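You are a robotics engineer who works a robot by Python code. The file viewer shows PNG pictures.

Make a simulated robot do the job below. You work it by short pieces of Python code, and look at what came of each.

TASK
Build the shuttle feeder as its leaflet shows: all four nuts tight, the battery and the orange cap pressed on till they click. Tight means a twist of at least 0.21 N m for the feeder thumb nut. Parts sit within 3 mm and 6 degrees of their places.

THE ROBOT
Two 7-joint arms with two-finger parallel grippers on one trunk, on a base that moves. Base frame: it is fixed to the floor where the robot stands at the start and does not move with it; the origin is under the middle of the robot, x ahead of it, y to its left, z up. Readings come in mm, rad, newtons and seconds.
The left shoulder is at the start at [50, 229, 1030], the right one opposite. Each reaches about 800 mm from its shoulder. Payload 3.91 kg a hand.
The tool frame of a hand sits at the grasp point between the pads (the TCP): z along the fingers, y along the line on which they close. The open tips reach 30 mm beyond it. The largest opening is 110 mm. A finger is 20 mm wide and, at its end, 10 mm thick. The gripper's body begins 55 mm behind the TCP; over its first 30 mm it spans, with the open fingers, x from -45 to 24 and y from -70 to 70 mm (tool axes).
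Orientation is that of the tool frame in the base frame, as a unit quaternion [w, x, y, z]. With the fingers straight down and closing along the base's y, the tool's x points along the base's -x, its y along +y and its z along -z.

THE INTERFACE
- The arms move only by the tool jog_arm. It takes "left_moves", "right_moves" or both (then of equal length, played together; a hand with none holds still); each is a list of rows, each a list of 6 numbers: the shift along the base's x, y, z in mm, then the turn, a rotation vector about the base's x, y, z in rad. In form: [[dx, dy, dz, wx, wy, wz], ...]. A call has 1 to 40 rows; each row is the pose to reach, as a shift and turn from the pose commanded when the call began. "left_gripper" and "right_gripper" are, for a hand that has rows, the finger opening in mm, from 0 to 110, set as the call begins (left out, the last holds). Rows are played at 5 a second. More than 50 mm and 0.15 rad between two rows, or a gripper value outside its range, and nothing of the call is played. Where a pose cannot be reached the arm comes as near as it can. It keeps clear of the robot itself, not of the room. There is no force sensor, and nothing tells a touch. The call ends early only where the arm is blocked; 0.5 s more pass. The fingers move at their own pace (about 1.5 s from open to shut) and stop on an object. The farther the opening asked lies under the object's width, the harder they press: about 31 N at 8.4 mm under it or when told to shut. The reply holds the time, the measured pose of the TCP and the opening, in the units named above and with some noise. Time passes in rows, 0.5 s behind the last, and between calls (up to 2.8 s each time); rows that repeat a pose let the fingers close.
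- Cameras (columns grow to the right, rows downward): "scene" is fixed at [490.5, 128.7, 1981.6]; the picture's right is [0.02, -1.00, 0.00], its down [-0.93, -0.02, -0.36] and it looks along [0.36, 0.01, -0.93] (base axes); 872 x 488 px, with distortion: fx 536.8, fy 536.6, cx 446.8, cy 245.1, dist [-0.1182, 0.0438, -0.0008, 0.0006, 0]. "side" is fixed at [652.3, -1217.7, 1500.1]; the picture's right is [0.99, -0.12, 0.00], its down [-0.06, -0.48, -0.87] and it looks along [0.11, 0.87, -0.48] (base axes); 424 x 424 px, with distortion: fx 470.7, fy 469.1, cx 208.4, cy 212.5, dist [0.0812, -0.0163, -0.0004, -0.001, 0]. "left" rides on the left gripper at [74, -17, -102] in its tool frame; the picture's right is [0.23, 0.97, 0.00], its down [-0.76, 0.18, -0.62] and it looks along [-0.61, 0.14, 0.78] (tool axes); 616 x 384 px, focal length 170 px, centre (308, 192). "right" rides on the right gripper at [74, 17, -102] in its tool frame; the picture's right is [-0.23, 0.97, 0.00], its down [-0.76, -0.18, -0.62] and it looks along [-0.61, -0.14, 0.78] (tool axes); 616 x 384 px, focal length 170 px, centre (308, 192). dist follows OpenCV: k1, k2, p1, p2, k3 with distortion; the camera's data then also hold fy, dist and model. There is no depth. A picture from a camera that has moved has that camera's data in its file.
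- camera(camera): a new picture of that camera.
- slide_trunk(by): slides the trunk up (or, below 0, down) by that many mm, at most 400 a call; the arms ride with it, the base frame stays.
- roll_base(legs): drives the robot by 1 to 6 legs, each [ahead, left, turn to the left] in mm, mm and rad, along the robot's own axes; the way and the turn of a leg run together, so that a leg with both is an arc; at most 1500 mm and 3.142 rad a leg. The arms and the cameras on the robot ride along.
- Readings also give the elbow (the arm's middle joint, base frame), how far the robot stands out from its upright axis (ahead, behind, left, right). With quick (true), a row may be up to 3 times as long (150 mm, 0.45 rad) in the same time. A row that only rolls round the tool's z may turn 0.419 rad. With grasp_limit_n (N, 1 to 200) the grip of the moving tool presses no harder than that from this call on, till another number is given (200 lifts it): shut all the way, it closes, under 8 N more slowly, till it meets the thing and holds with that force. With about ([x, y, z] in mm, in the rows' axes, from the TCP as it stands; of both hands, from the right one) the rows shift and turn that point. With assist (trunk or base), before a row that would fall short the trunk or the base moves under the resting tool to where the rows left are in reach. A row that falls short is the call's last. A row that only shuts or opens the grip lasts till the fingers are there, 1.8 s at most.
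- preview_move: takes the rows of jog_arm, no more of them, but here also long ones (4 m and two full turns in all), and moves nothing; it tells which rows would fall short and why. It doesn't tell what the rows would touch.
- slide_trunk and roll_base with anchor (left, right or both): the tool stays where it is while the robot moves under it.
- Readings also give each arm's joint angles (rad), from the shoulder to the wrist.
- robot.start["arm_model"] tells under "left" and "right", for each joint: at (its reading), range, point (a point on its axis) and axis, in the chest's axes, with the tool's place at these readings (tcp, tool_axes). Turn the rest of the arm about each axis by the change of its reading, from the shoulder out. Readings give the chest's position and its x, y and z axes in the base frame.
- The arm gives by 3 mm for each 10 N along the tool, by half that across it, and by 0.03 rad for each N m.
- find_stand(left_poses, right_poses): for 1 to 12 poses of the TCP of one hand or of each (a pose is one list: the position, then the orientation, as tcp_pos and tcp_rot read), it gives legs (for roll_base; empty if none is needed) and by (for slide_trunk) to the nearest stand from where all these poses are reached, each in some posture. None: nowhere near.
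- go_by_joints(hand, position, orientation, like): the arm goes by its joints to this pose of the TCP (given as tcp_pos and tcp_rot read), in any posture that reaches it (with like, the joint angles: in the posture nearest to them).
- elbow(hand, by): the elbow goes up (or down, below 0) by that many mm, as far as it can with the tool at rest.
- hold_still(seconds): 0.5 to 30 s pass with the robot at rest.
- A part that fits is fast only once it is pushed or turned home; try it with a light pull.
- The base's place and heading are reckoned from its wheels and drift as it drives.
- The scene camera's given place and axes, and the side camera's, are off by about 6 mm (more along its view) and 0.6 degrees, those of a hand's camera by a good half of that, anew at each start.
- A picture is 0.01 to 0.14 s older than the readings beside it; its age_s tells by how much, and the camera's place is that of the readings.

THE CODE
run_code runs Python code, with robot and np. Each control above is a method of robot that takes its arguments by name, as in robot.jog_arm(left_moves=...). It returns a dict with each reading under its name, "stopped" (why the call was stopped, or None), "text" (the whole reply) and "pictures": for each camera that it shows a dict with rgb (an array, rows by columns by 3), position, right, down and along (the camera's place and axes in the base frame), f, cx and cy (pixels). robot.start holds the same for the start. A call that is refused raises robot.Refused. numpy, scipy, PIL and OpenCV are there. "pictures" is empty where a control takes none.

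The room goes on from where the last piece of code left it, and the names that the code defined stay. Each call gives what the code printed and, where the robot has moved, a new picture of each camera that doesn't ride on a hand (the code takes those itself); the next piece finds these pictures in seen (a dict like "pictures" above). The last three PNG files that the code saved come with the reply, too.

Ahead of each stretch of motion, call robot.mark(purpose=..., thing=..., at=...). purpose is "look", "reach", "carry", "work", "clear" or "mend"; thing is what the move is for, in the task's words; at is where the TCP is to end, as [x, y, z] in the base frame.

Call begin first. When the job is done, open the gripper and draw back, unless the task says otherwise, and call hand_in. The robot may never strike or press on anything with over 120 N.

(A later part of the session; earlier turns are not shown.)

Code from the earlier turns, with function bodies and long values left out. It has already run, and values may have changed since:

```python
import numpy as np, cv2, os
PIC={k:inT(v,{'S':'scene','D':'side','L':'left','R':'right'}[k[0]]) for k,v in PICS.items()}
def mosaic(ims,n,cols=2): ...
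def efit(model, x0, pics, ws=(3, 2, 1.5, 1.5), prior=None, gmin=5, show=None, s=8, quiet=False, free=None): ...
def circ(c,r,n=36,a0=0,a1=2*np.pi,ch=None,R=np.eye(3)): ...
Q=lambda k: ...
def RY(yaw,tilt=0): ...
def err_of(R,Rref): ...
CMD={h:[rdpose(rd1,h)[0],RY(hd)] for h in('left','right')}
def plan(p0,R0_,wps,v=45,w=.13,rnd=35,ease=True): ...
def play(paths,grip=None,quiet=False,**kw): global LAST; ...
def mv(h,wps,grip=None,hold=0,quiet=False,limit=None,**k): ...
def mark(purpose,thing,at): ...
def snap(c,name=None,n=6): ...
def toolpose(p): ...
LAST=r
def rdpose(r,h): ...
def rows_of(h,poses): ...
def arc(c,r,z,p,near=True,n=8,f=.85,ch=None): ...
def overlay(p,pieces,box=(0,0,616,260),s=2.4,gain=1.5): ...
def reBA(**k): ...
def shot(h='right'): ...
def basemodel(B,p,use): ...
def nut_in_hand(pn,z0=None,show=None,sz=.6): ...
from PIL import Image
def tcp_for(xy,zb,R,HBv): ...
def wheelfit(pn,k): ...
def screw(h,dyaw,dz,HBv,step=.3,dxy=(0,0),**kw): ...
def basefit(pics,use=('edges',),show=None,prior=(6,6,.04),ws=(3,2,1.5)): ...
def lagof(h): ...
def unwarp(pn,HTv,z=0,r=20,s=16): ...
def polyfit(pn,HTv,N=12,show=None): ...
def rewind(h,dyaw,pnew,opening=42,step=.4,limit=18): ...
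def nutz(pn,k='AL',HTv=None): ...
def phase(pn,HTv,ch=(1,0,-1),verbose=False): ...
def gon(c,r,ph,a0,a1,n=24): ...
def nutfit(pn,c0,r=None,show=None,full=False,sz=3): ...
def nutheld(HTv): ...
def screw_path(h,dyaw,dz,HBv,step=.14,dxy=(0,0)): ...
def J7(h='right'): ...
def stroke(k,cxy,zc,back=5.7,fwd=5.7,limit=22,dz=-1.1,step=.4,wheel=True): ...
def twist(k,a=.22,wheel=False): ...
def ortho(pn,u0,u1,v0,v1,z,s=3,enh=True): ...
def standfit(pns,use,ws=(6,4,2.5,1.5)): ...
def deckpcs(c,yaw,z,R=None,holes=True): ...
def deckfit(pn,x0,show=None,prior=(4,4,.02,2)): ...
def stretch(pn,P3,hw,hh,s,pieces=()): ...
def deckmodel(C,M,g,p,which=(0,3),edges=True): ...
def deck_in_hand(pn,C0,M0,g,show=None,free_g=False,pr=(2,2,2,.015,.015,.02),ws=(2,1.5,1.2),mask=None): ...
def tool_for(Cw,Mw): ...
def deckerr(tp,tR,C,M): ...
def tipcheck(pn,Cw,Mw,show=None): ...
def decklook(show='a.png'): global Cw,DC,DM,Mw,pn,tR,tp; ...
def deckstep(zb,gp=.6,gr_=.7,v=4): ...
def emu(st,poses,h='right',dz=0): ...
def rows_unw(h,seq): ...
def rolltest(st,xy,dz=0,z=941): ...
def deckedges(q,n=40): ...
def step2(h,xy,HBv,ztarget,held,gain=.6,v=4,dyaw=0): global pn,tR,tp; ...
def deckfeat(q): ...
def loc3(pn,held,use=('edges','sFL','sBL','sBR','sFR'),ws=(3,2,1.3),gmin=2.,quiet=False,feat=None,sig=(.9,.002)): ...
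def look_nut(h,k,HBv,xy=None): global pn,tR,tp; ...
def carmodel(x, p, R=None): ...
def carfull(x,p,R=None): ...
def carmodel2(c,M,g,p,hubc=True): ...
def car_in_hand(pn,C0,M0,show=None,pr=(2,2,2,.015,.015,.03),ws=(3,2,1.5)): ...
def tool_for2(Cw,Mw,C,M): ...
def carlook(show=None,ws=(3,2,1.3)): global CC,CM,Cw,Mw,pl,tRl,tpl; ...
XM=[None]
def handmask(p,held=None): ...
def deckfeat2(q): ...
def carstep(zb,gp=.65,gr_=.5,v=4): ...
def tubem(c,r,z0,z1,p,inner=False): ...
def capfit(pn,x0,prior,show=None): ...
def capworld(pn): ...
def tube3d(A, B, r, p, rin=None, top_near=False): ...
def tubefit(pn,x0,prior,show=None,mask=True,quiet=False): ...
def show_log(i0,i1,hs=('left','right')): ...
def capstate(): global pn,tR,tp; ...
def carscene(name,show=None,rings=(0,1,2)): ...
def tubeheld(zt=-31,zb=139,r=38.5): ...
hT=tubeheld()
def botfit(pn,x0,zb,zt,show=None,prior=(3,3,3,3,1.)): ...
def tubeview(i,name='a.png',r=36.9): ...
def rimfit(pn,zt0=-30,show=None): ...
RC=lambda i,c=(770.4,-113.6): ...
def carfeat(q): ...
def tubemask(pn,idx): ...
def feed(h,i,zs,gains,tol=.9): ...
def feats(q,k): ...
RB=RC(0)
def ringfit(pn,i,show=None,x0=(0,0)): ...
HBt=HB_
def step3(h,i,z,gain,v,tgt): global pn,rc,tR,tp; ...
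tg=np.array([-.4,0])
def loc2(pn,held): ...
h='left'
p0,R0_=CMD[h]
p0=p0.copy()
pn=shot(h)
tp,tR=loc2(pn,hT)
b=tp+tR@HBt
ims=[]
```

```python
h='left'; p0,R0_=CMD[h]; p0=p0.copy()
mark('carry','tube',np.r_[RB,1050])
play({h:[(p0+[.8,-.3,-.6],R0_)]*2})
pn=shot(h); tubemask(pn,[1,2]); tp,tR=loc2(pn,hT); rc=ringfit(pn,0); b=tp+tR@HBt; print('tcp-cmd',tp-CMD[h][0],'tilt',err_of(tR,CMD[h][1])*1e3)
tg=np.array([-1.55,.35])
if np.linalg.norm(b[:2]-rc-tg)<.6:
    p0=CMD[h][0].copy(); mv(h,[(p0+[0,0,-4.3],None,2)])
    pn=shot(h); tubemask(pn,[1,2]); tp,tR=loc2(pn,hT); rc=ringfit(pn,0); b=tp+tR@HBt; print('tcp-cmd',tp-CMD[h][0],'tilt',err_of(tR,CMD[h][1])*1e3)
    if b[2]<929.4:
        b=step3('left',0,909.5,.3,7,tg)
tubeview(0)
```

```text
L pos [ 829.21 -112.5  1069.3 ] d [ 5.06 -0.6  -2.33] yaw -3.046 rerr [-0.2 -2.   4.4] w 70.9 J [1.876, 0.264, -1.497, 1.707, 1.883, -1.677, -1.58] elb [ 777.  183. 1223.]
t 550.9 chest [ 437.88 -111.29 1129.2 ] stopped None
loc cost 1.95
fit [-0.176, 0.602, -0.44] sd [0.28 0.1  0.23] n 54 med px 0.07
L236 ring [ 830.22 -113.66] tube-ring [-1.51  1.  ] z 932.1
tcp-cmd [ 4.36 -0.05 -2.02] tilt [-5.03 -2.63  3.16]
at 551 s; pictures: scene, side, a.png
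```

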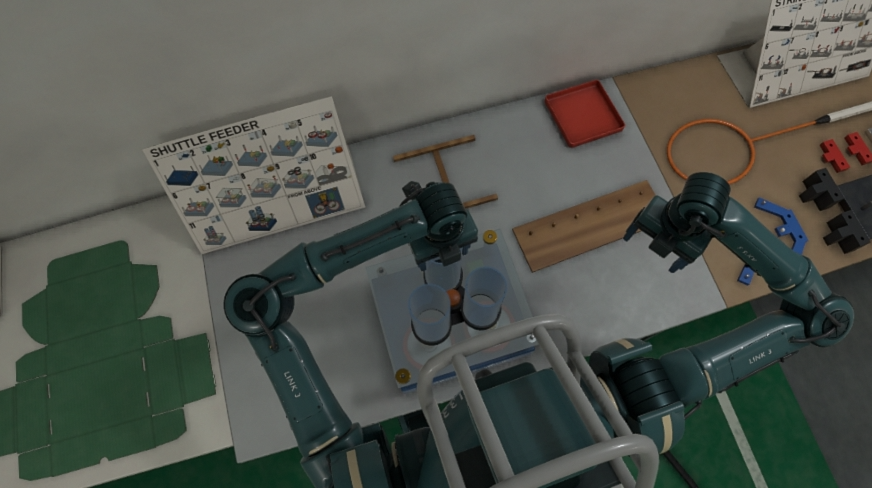

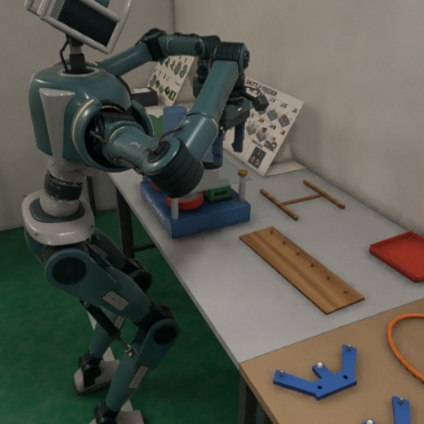

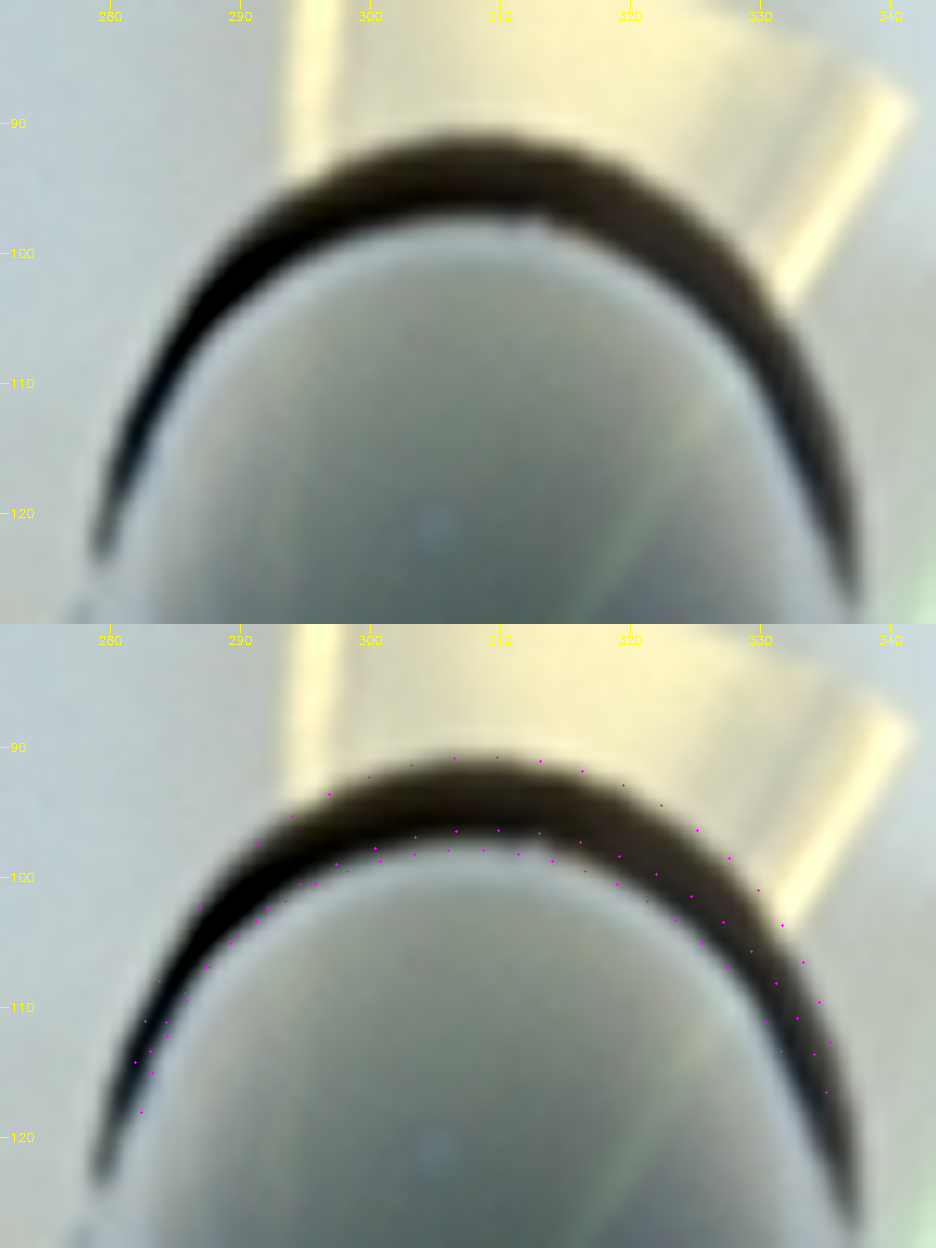

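```python
h='left'; p0,R0_=CMD[h]; p0=p0.copy()
play({h:[(p0+[.1,-.6,0],R0_),(p0+[.1,-.7,-.4],R0_),(p0+[.1,-.7,-2.],R0_),(p0+[.1,-.7,-4.],R0_)]})
pn=shot(h); tubemask(pn,[1,2]); tp,tR=loc2(pn,hT); rc=ringfit(pn,0); b=tp+tR@HBt; print('tcp-cmd',tp-CMD[h][0],'tilt',err_of(tR,CMD[h][1])*1e3)
if b[2]<929.4:
    b=step3('left',0,909.5,.3,7,np.array([-1.3,.15]))
tubeview(0)
```

```text
L pos [ 829.75 -113.1  1067.1 ] d [ 5.5  -0.49 -0.53] yaw -3.046 rerr [-0.2 -2.   4.4] w 70.9 J [1.869, 0.258, -1.501, 1.707, 1.878, -1.672, -1.576] elb [ 777.  180. 1220.]
t 551.9 chest [ 437.85 -111.38 1129.2 ] stopped None
loc cost 2.03
fit [-0.165, 0.66, -0.432] sd [0.23 0.11 0.19] n 58 med px 0.05
L237 ring [ 830.23 -113.6 ] tube-ring [-1.21 -0.3 ] z 929.3
tcp-cmd [ 4.57 -0.55 -0.87] tilt [-5.32 -2.56  3.49]
L pos [ 830.44 -112.58 1050.8 ] d [ 6.22 -0.12  2.94] yaw -3.046 rerr [-2.   0.2  4.4] w 70.9 J [1.841, 0.265, -1.532, 1.731, 1.847, -1.634, -1.571] elb [ 779.  183. 1215.]
t 553.3 chest [ 436.07 -110.7  1132.4 ] stopped None
loc cost 3.62
fit [-0.234, 0.599, -0.38] sd [0.22 0.1  0.18] n 58 med px 0.09
L238 ring [ 830.16 -113.66] tube-ring [-1.41 -0.71] z 912.4
tcp-cmd [ 4.13 -1.13  2.01] tilt [-5.55 -4.03  3.61]
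at 553 s; pictures: scene, side, a.png
```

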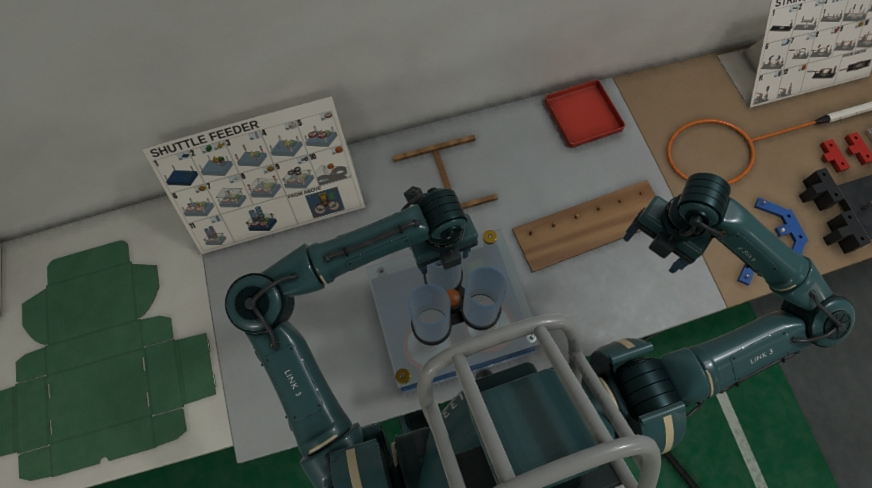

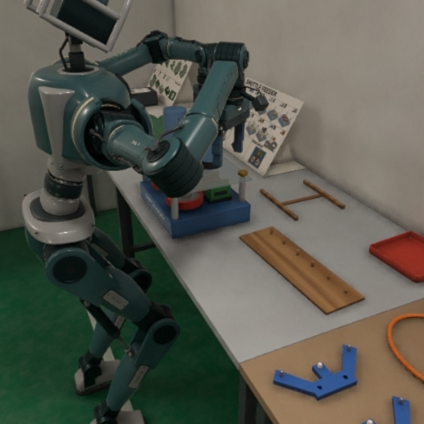

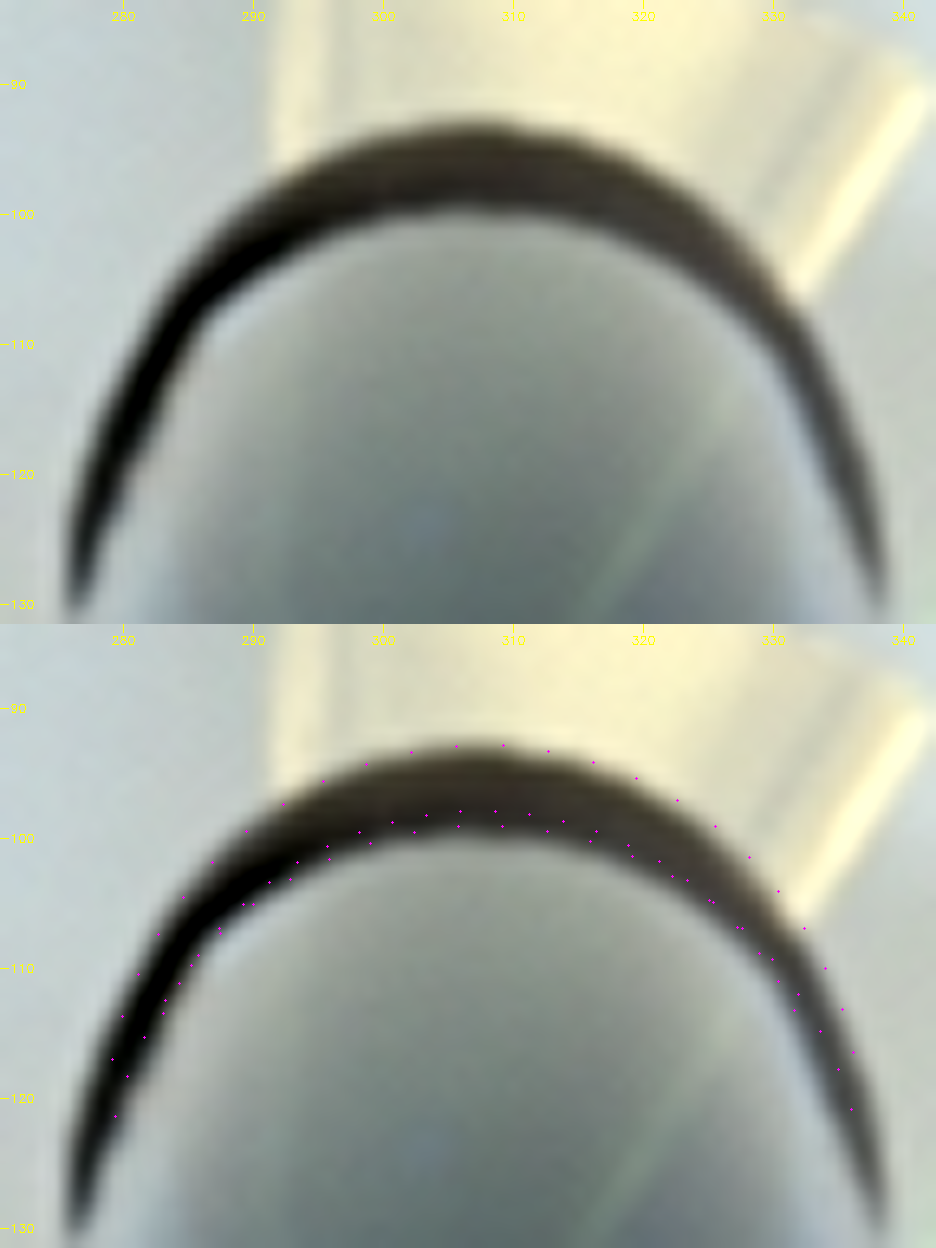

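```python
h='left'; p0,RL=CMD[h]; p0=p0.copy(); ex=RL[:,0]
pl_=[(p0+[0,0,3.5],RL)]*2
pl_+=plan(*pl_[-1],[(p0+[0,0,3.5]+ex*22+[0,0,30],None,22),(p0+ex*80+[0,0,64],None,40),(np.array([900,30,1112.]),RY(-2.8)),(np.array([840,230,1100.]),RY(-2.3))],rnd=50)
txt=robot.preview_move(left_moves=rows_of(h,pl_))['text']; print(txt); assert 'every row' in txt
mark('clear','tube',[840,230,1100])
play({h:pl_[:2]},{h:92},grasp_limit_n=200)
assert LAST['left_width']>82
play({h:pl_[2:]})
XM[0]=None
snap('scene','sZ'); snap('side','dZ'); pa=shot('left'); pb=shot('right')
qs=Q('sZ'); qd=Q('dZ')
Image.fromarray(overlay(qs,[],(350,215,560,400),5,1.7)).save('a.png')
Image.fromarray(overlay(qd,[],(120,85,280,245),6,1.7)).save('b.png')
```

```text
every row is in reach
L pos [ 829.43 -112.47 1050.  ] d [ 5.21  0.   -1.36] yaw -3.052 rerr [-2.   0.2 -1.9] w 92.2 J [1.84, 0.267, -1.531, 1.735, 1.847, -1.635, -1.578] elb [ 777.  181. 1216.]
t 554.1 chest [ 436.61 -110.35 1132.1 ] stopped None
L pos [ 847.32  231.32 1097.  ] d [ 7.32  1.32 -3.  ] yaw -2.301 rerr [-5.3 -3.5 -1.3] w 92.2 J [1.957, 1.164, -1.531, 1.82, 1.829, -1.906, -1.602] elb [ 613.  396. 1183.]
t 557.2 chest [ 435.84 -110.1  1128.3 ] stopped None
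at 557 s; pictures: scene, side, a.png, b.png
```

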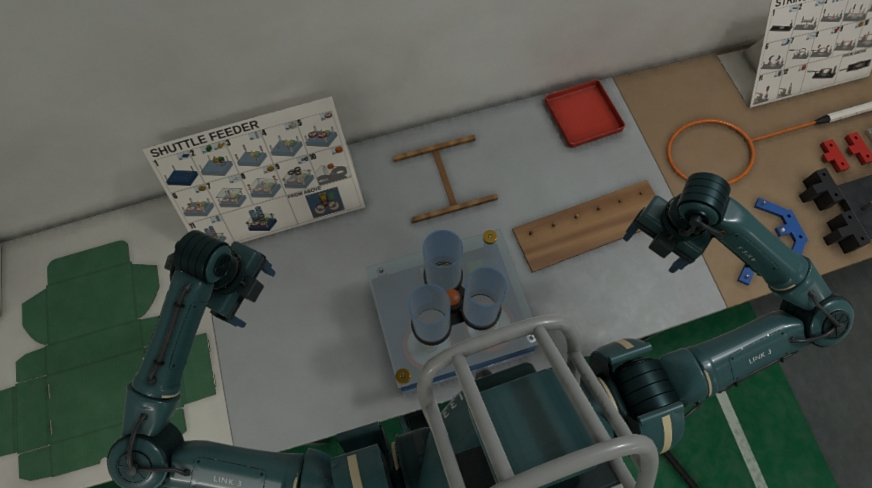

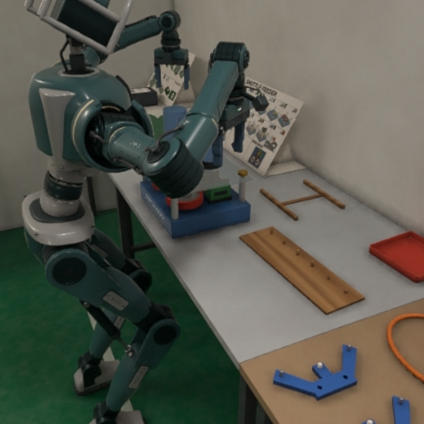

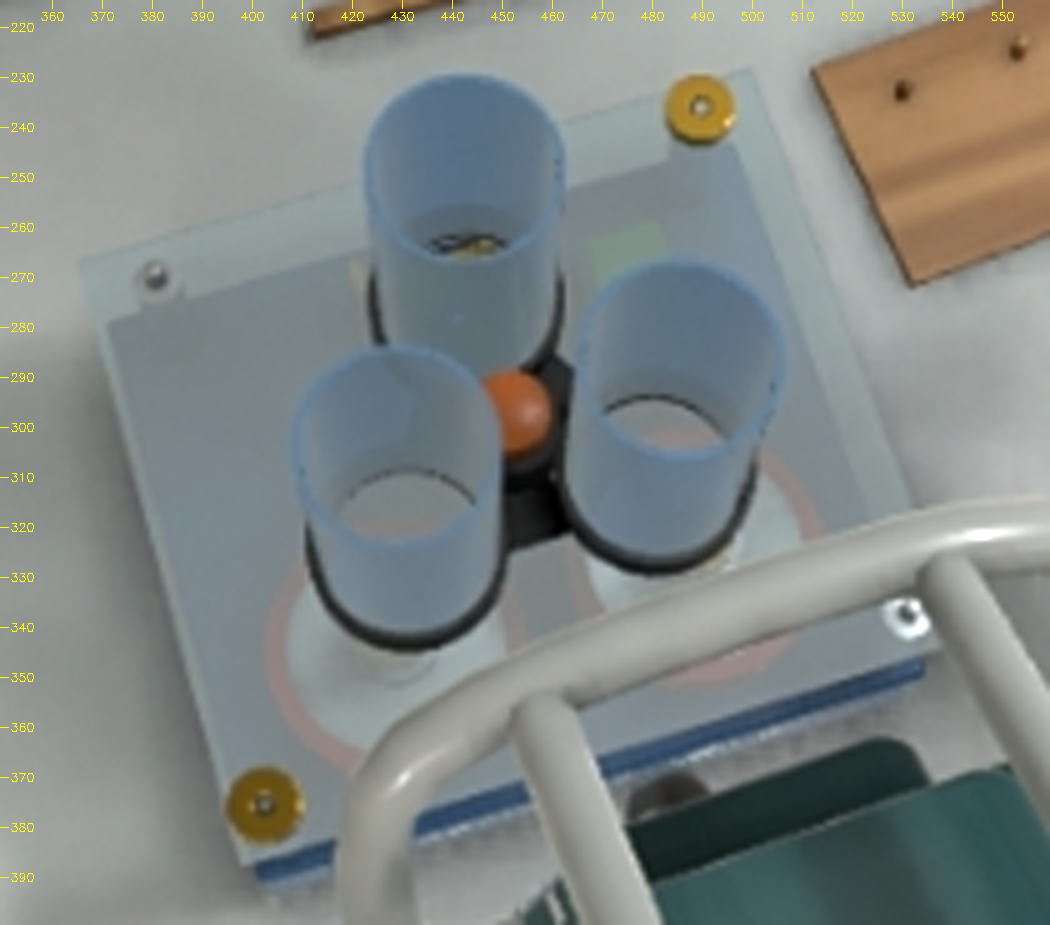

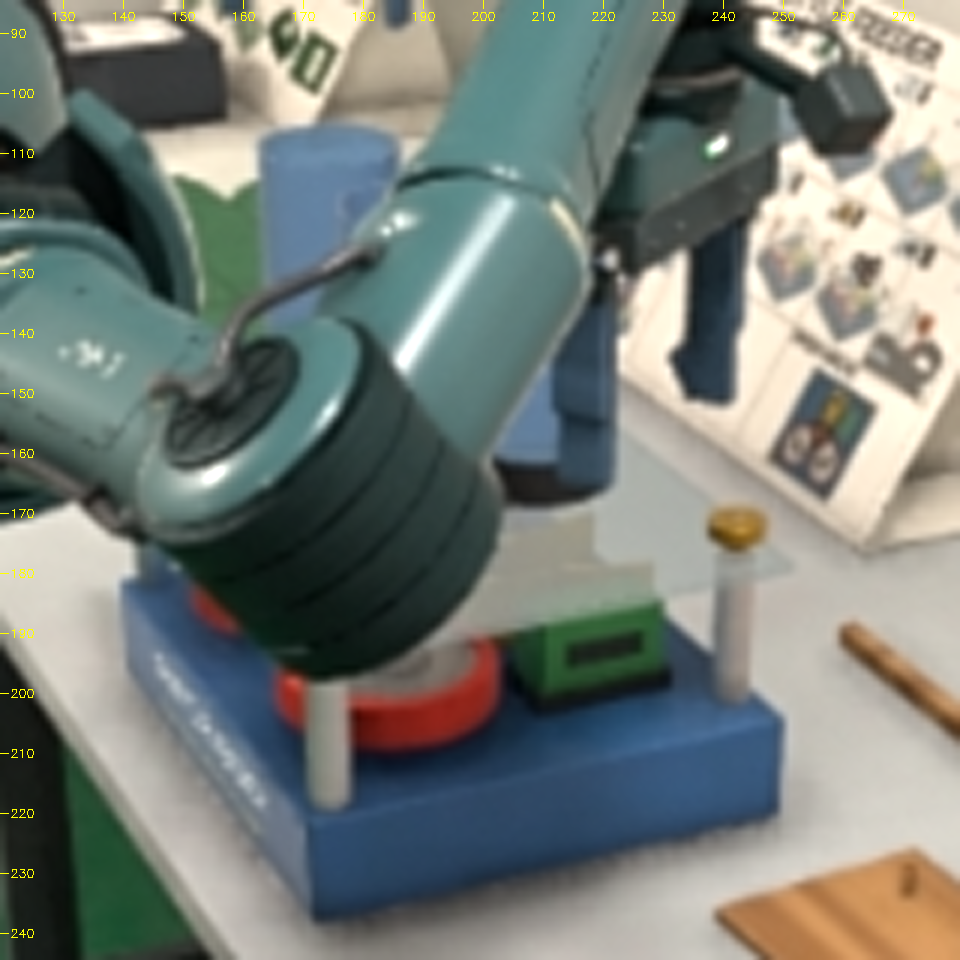

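```python
qs=Q('sZ'); qs.pop('mask',None)
for i in range(3):
    c=RC(i); d=qs['position'][:2]-c; a0=np.arctan2(d[1],d[0])
    x=efit(lambda x,p:[circ([x[0],x[1],1081.],x[2],40,a0+1.3,a0+2*np.pi-1.3)],[*c,36.6],[qs],ws=(2.5,1.5,1.3),prior=[4,4,.3],gmin=3,quiet=True); print('tube',i,'top - ring axis',x[:2]-c,'r',round(x[2],1))
def m(x,p): return [arc(np.array(x[:2])+60*np.array([np.cos(2*np.pi*i/3+x[2]),np.sin(2*np.pi*i/3+x[2])]),40.18,908.3,p,True,20,.9) for i in (1,2)]
for k in ('sG','sZ'):
    q=Q(k); q.pop('mask',None); print(k); efit(m,[770,-113,0],[q],ws=(2.5,1.5,1.3),prior=[2,2,.1])
    efit(lambda x,p:[circ([770.3+x[0],-113.5+x[1],963.4],15.8,14,-2.4,-.3,ch=None)],[0,0],[q],ws=(2,1.5,1.3),prior=[2,2])
A=PIC['S0']['f32']; B=PIC['sZ']['f32']
Image.fromarray(np.clip(np.vstack([A,B])*1.5,0,255).astype(np.uint8)).save('a.png')
mosaic([overlay(Q(k),[],(432,278,472,318),10,1.7) for k in ('sG','sZ')],'b.png',2)
Image.fromarray(np.clip(PIC[pa]['f32']*1.3,0,255).astype(np.uint8)).resize((1232,768),Image.BICUBIC).save('c.png')
```

```text
tube 0 top - ring axis [-0.72  0.61] r 36.1
tube 1 top - ring axis [-1.3 -0.4] r 36.4
tube 2 top - ring axis [-1.44  2.34] r 37.0
sG
fit [770.08, -113.121, -0.005] sd [0.13 0.2  0.  ] n 40 med px 0.06
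fit [0.122, -0.117] sd [0.33 0.21] n 14 med px 0.05
sZ
fit [769.619, -113.702, -0.0] sd [0.14 0.2  0.  ] n 40 med px 0.06
fit [0.224, 0.087] sd [0.32 0.22] n 14 med px 0.09
at 557 s; pictures: a.png, b.png, c.png
```

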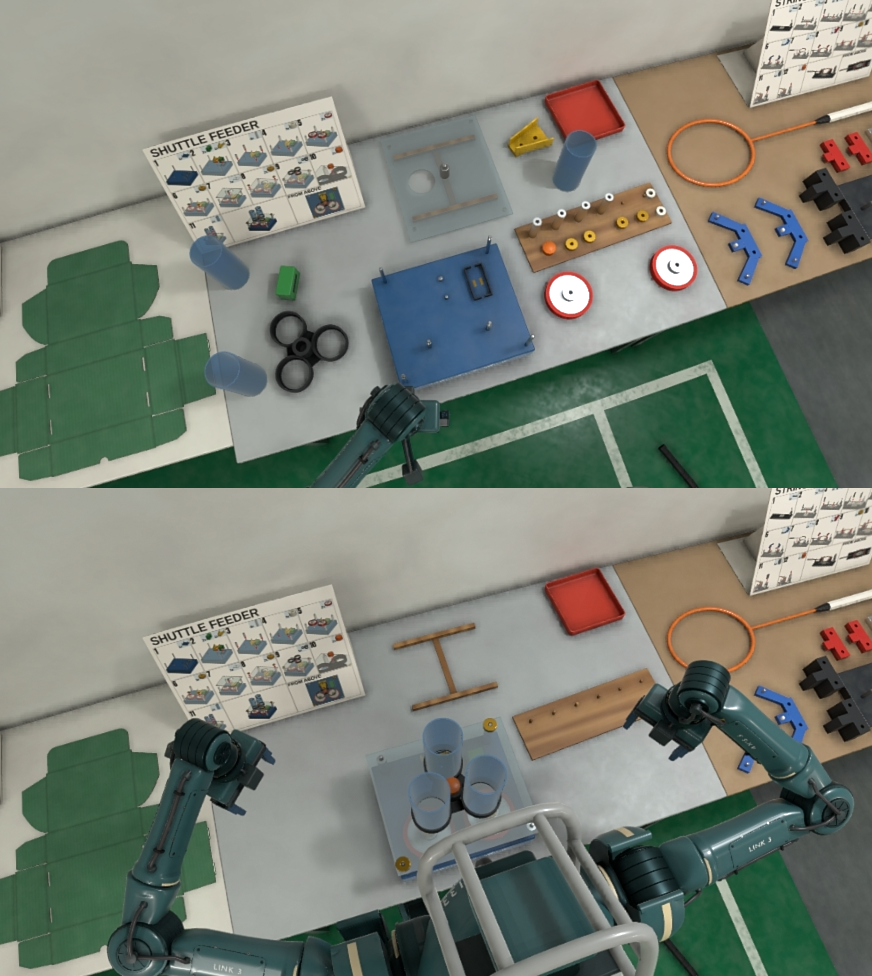

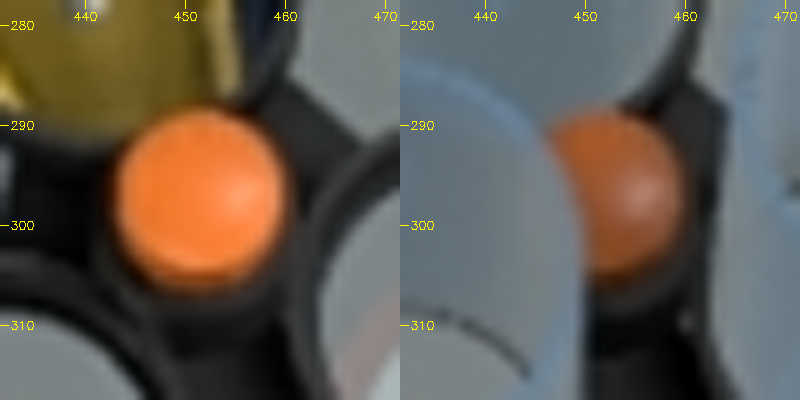

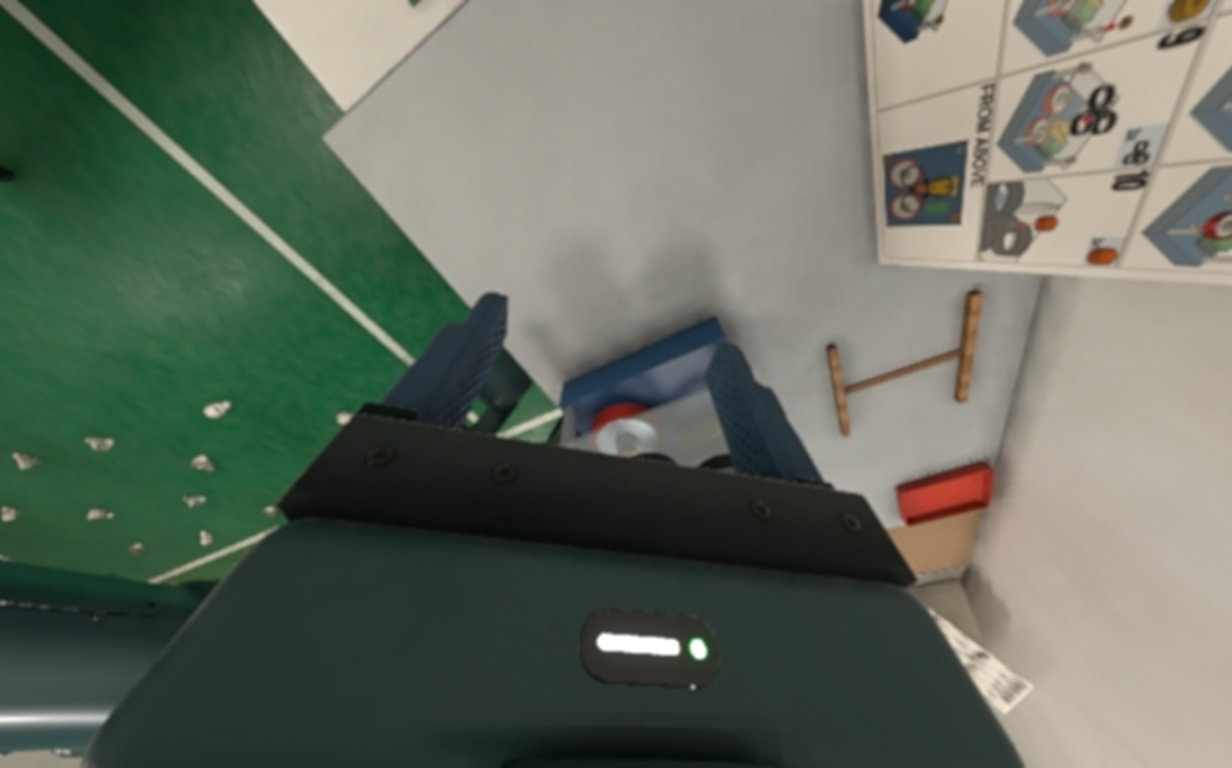

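Request:
hand_in()

```text
Handed in.
```

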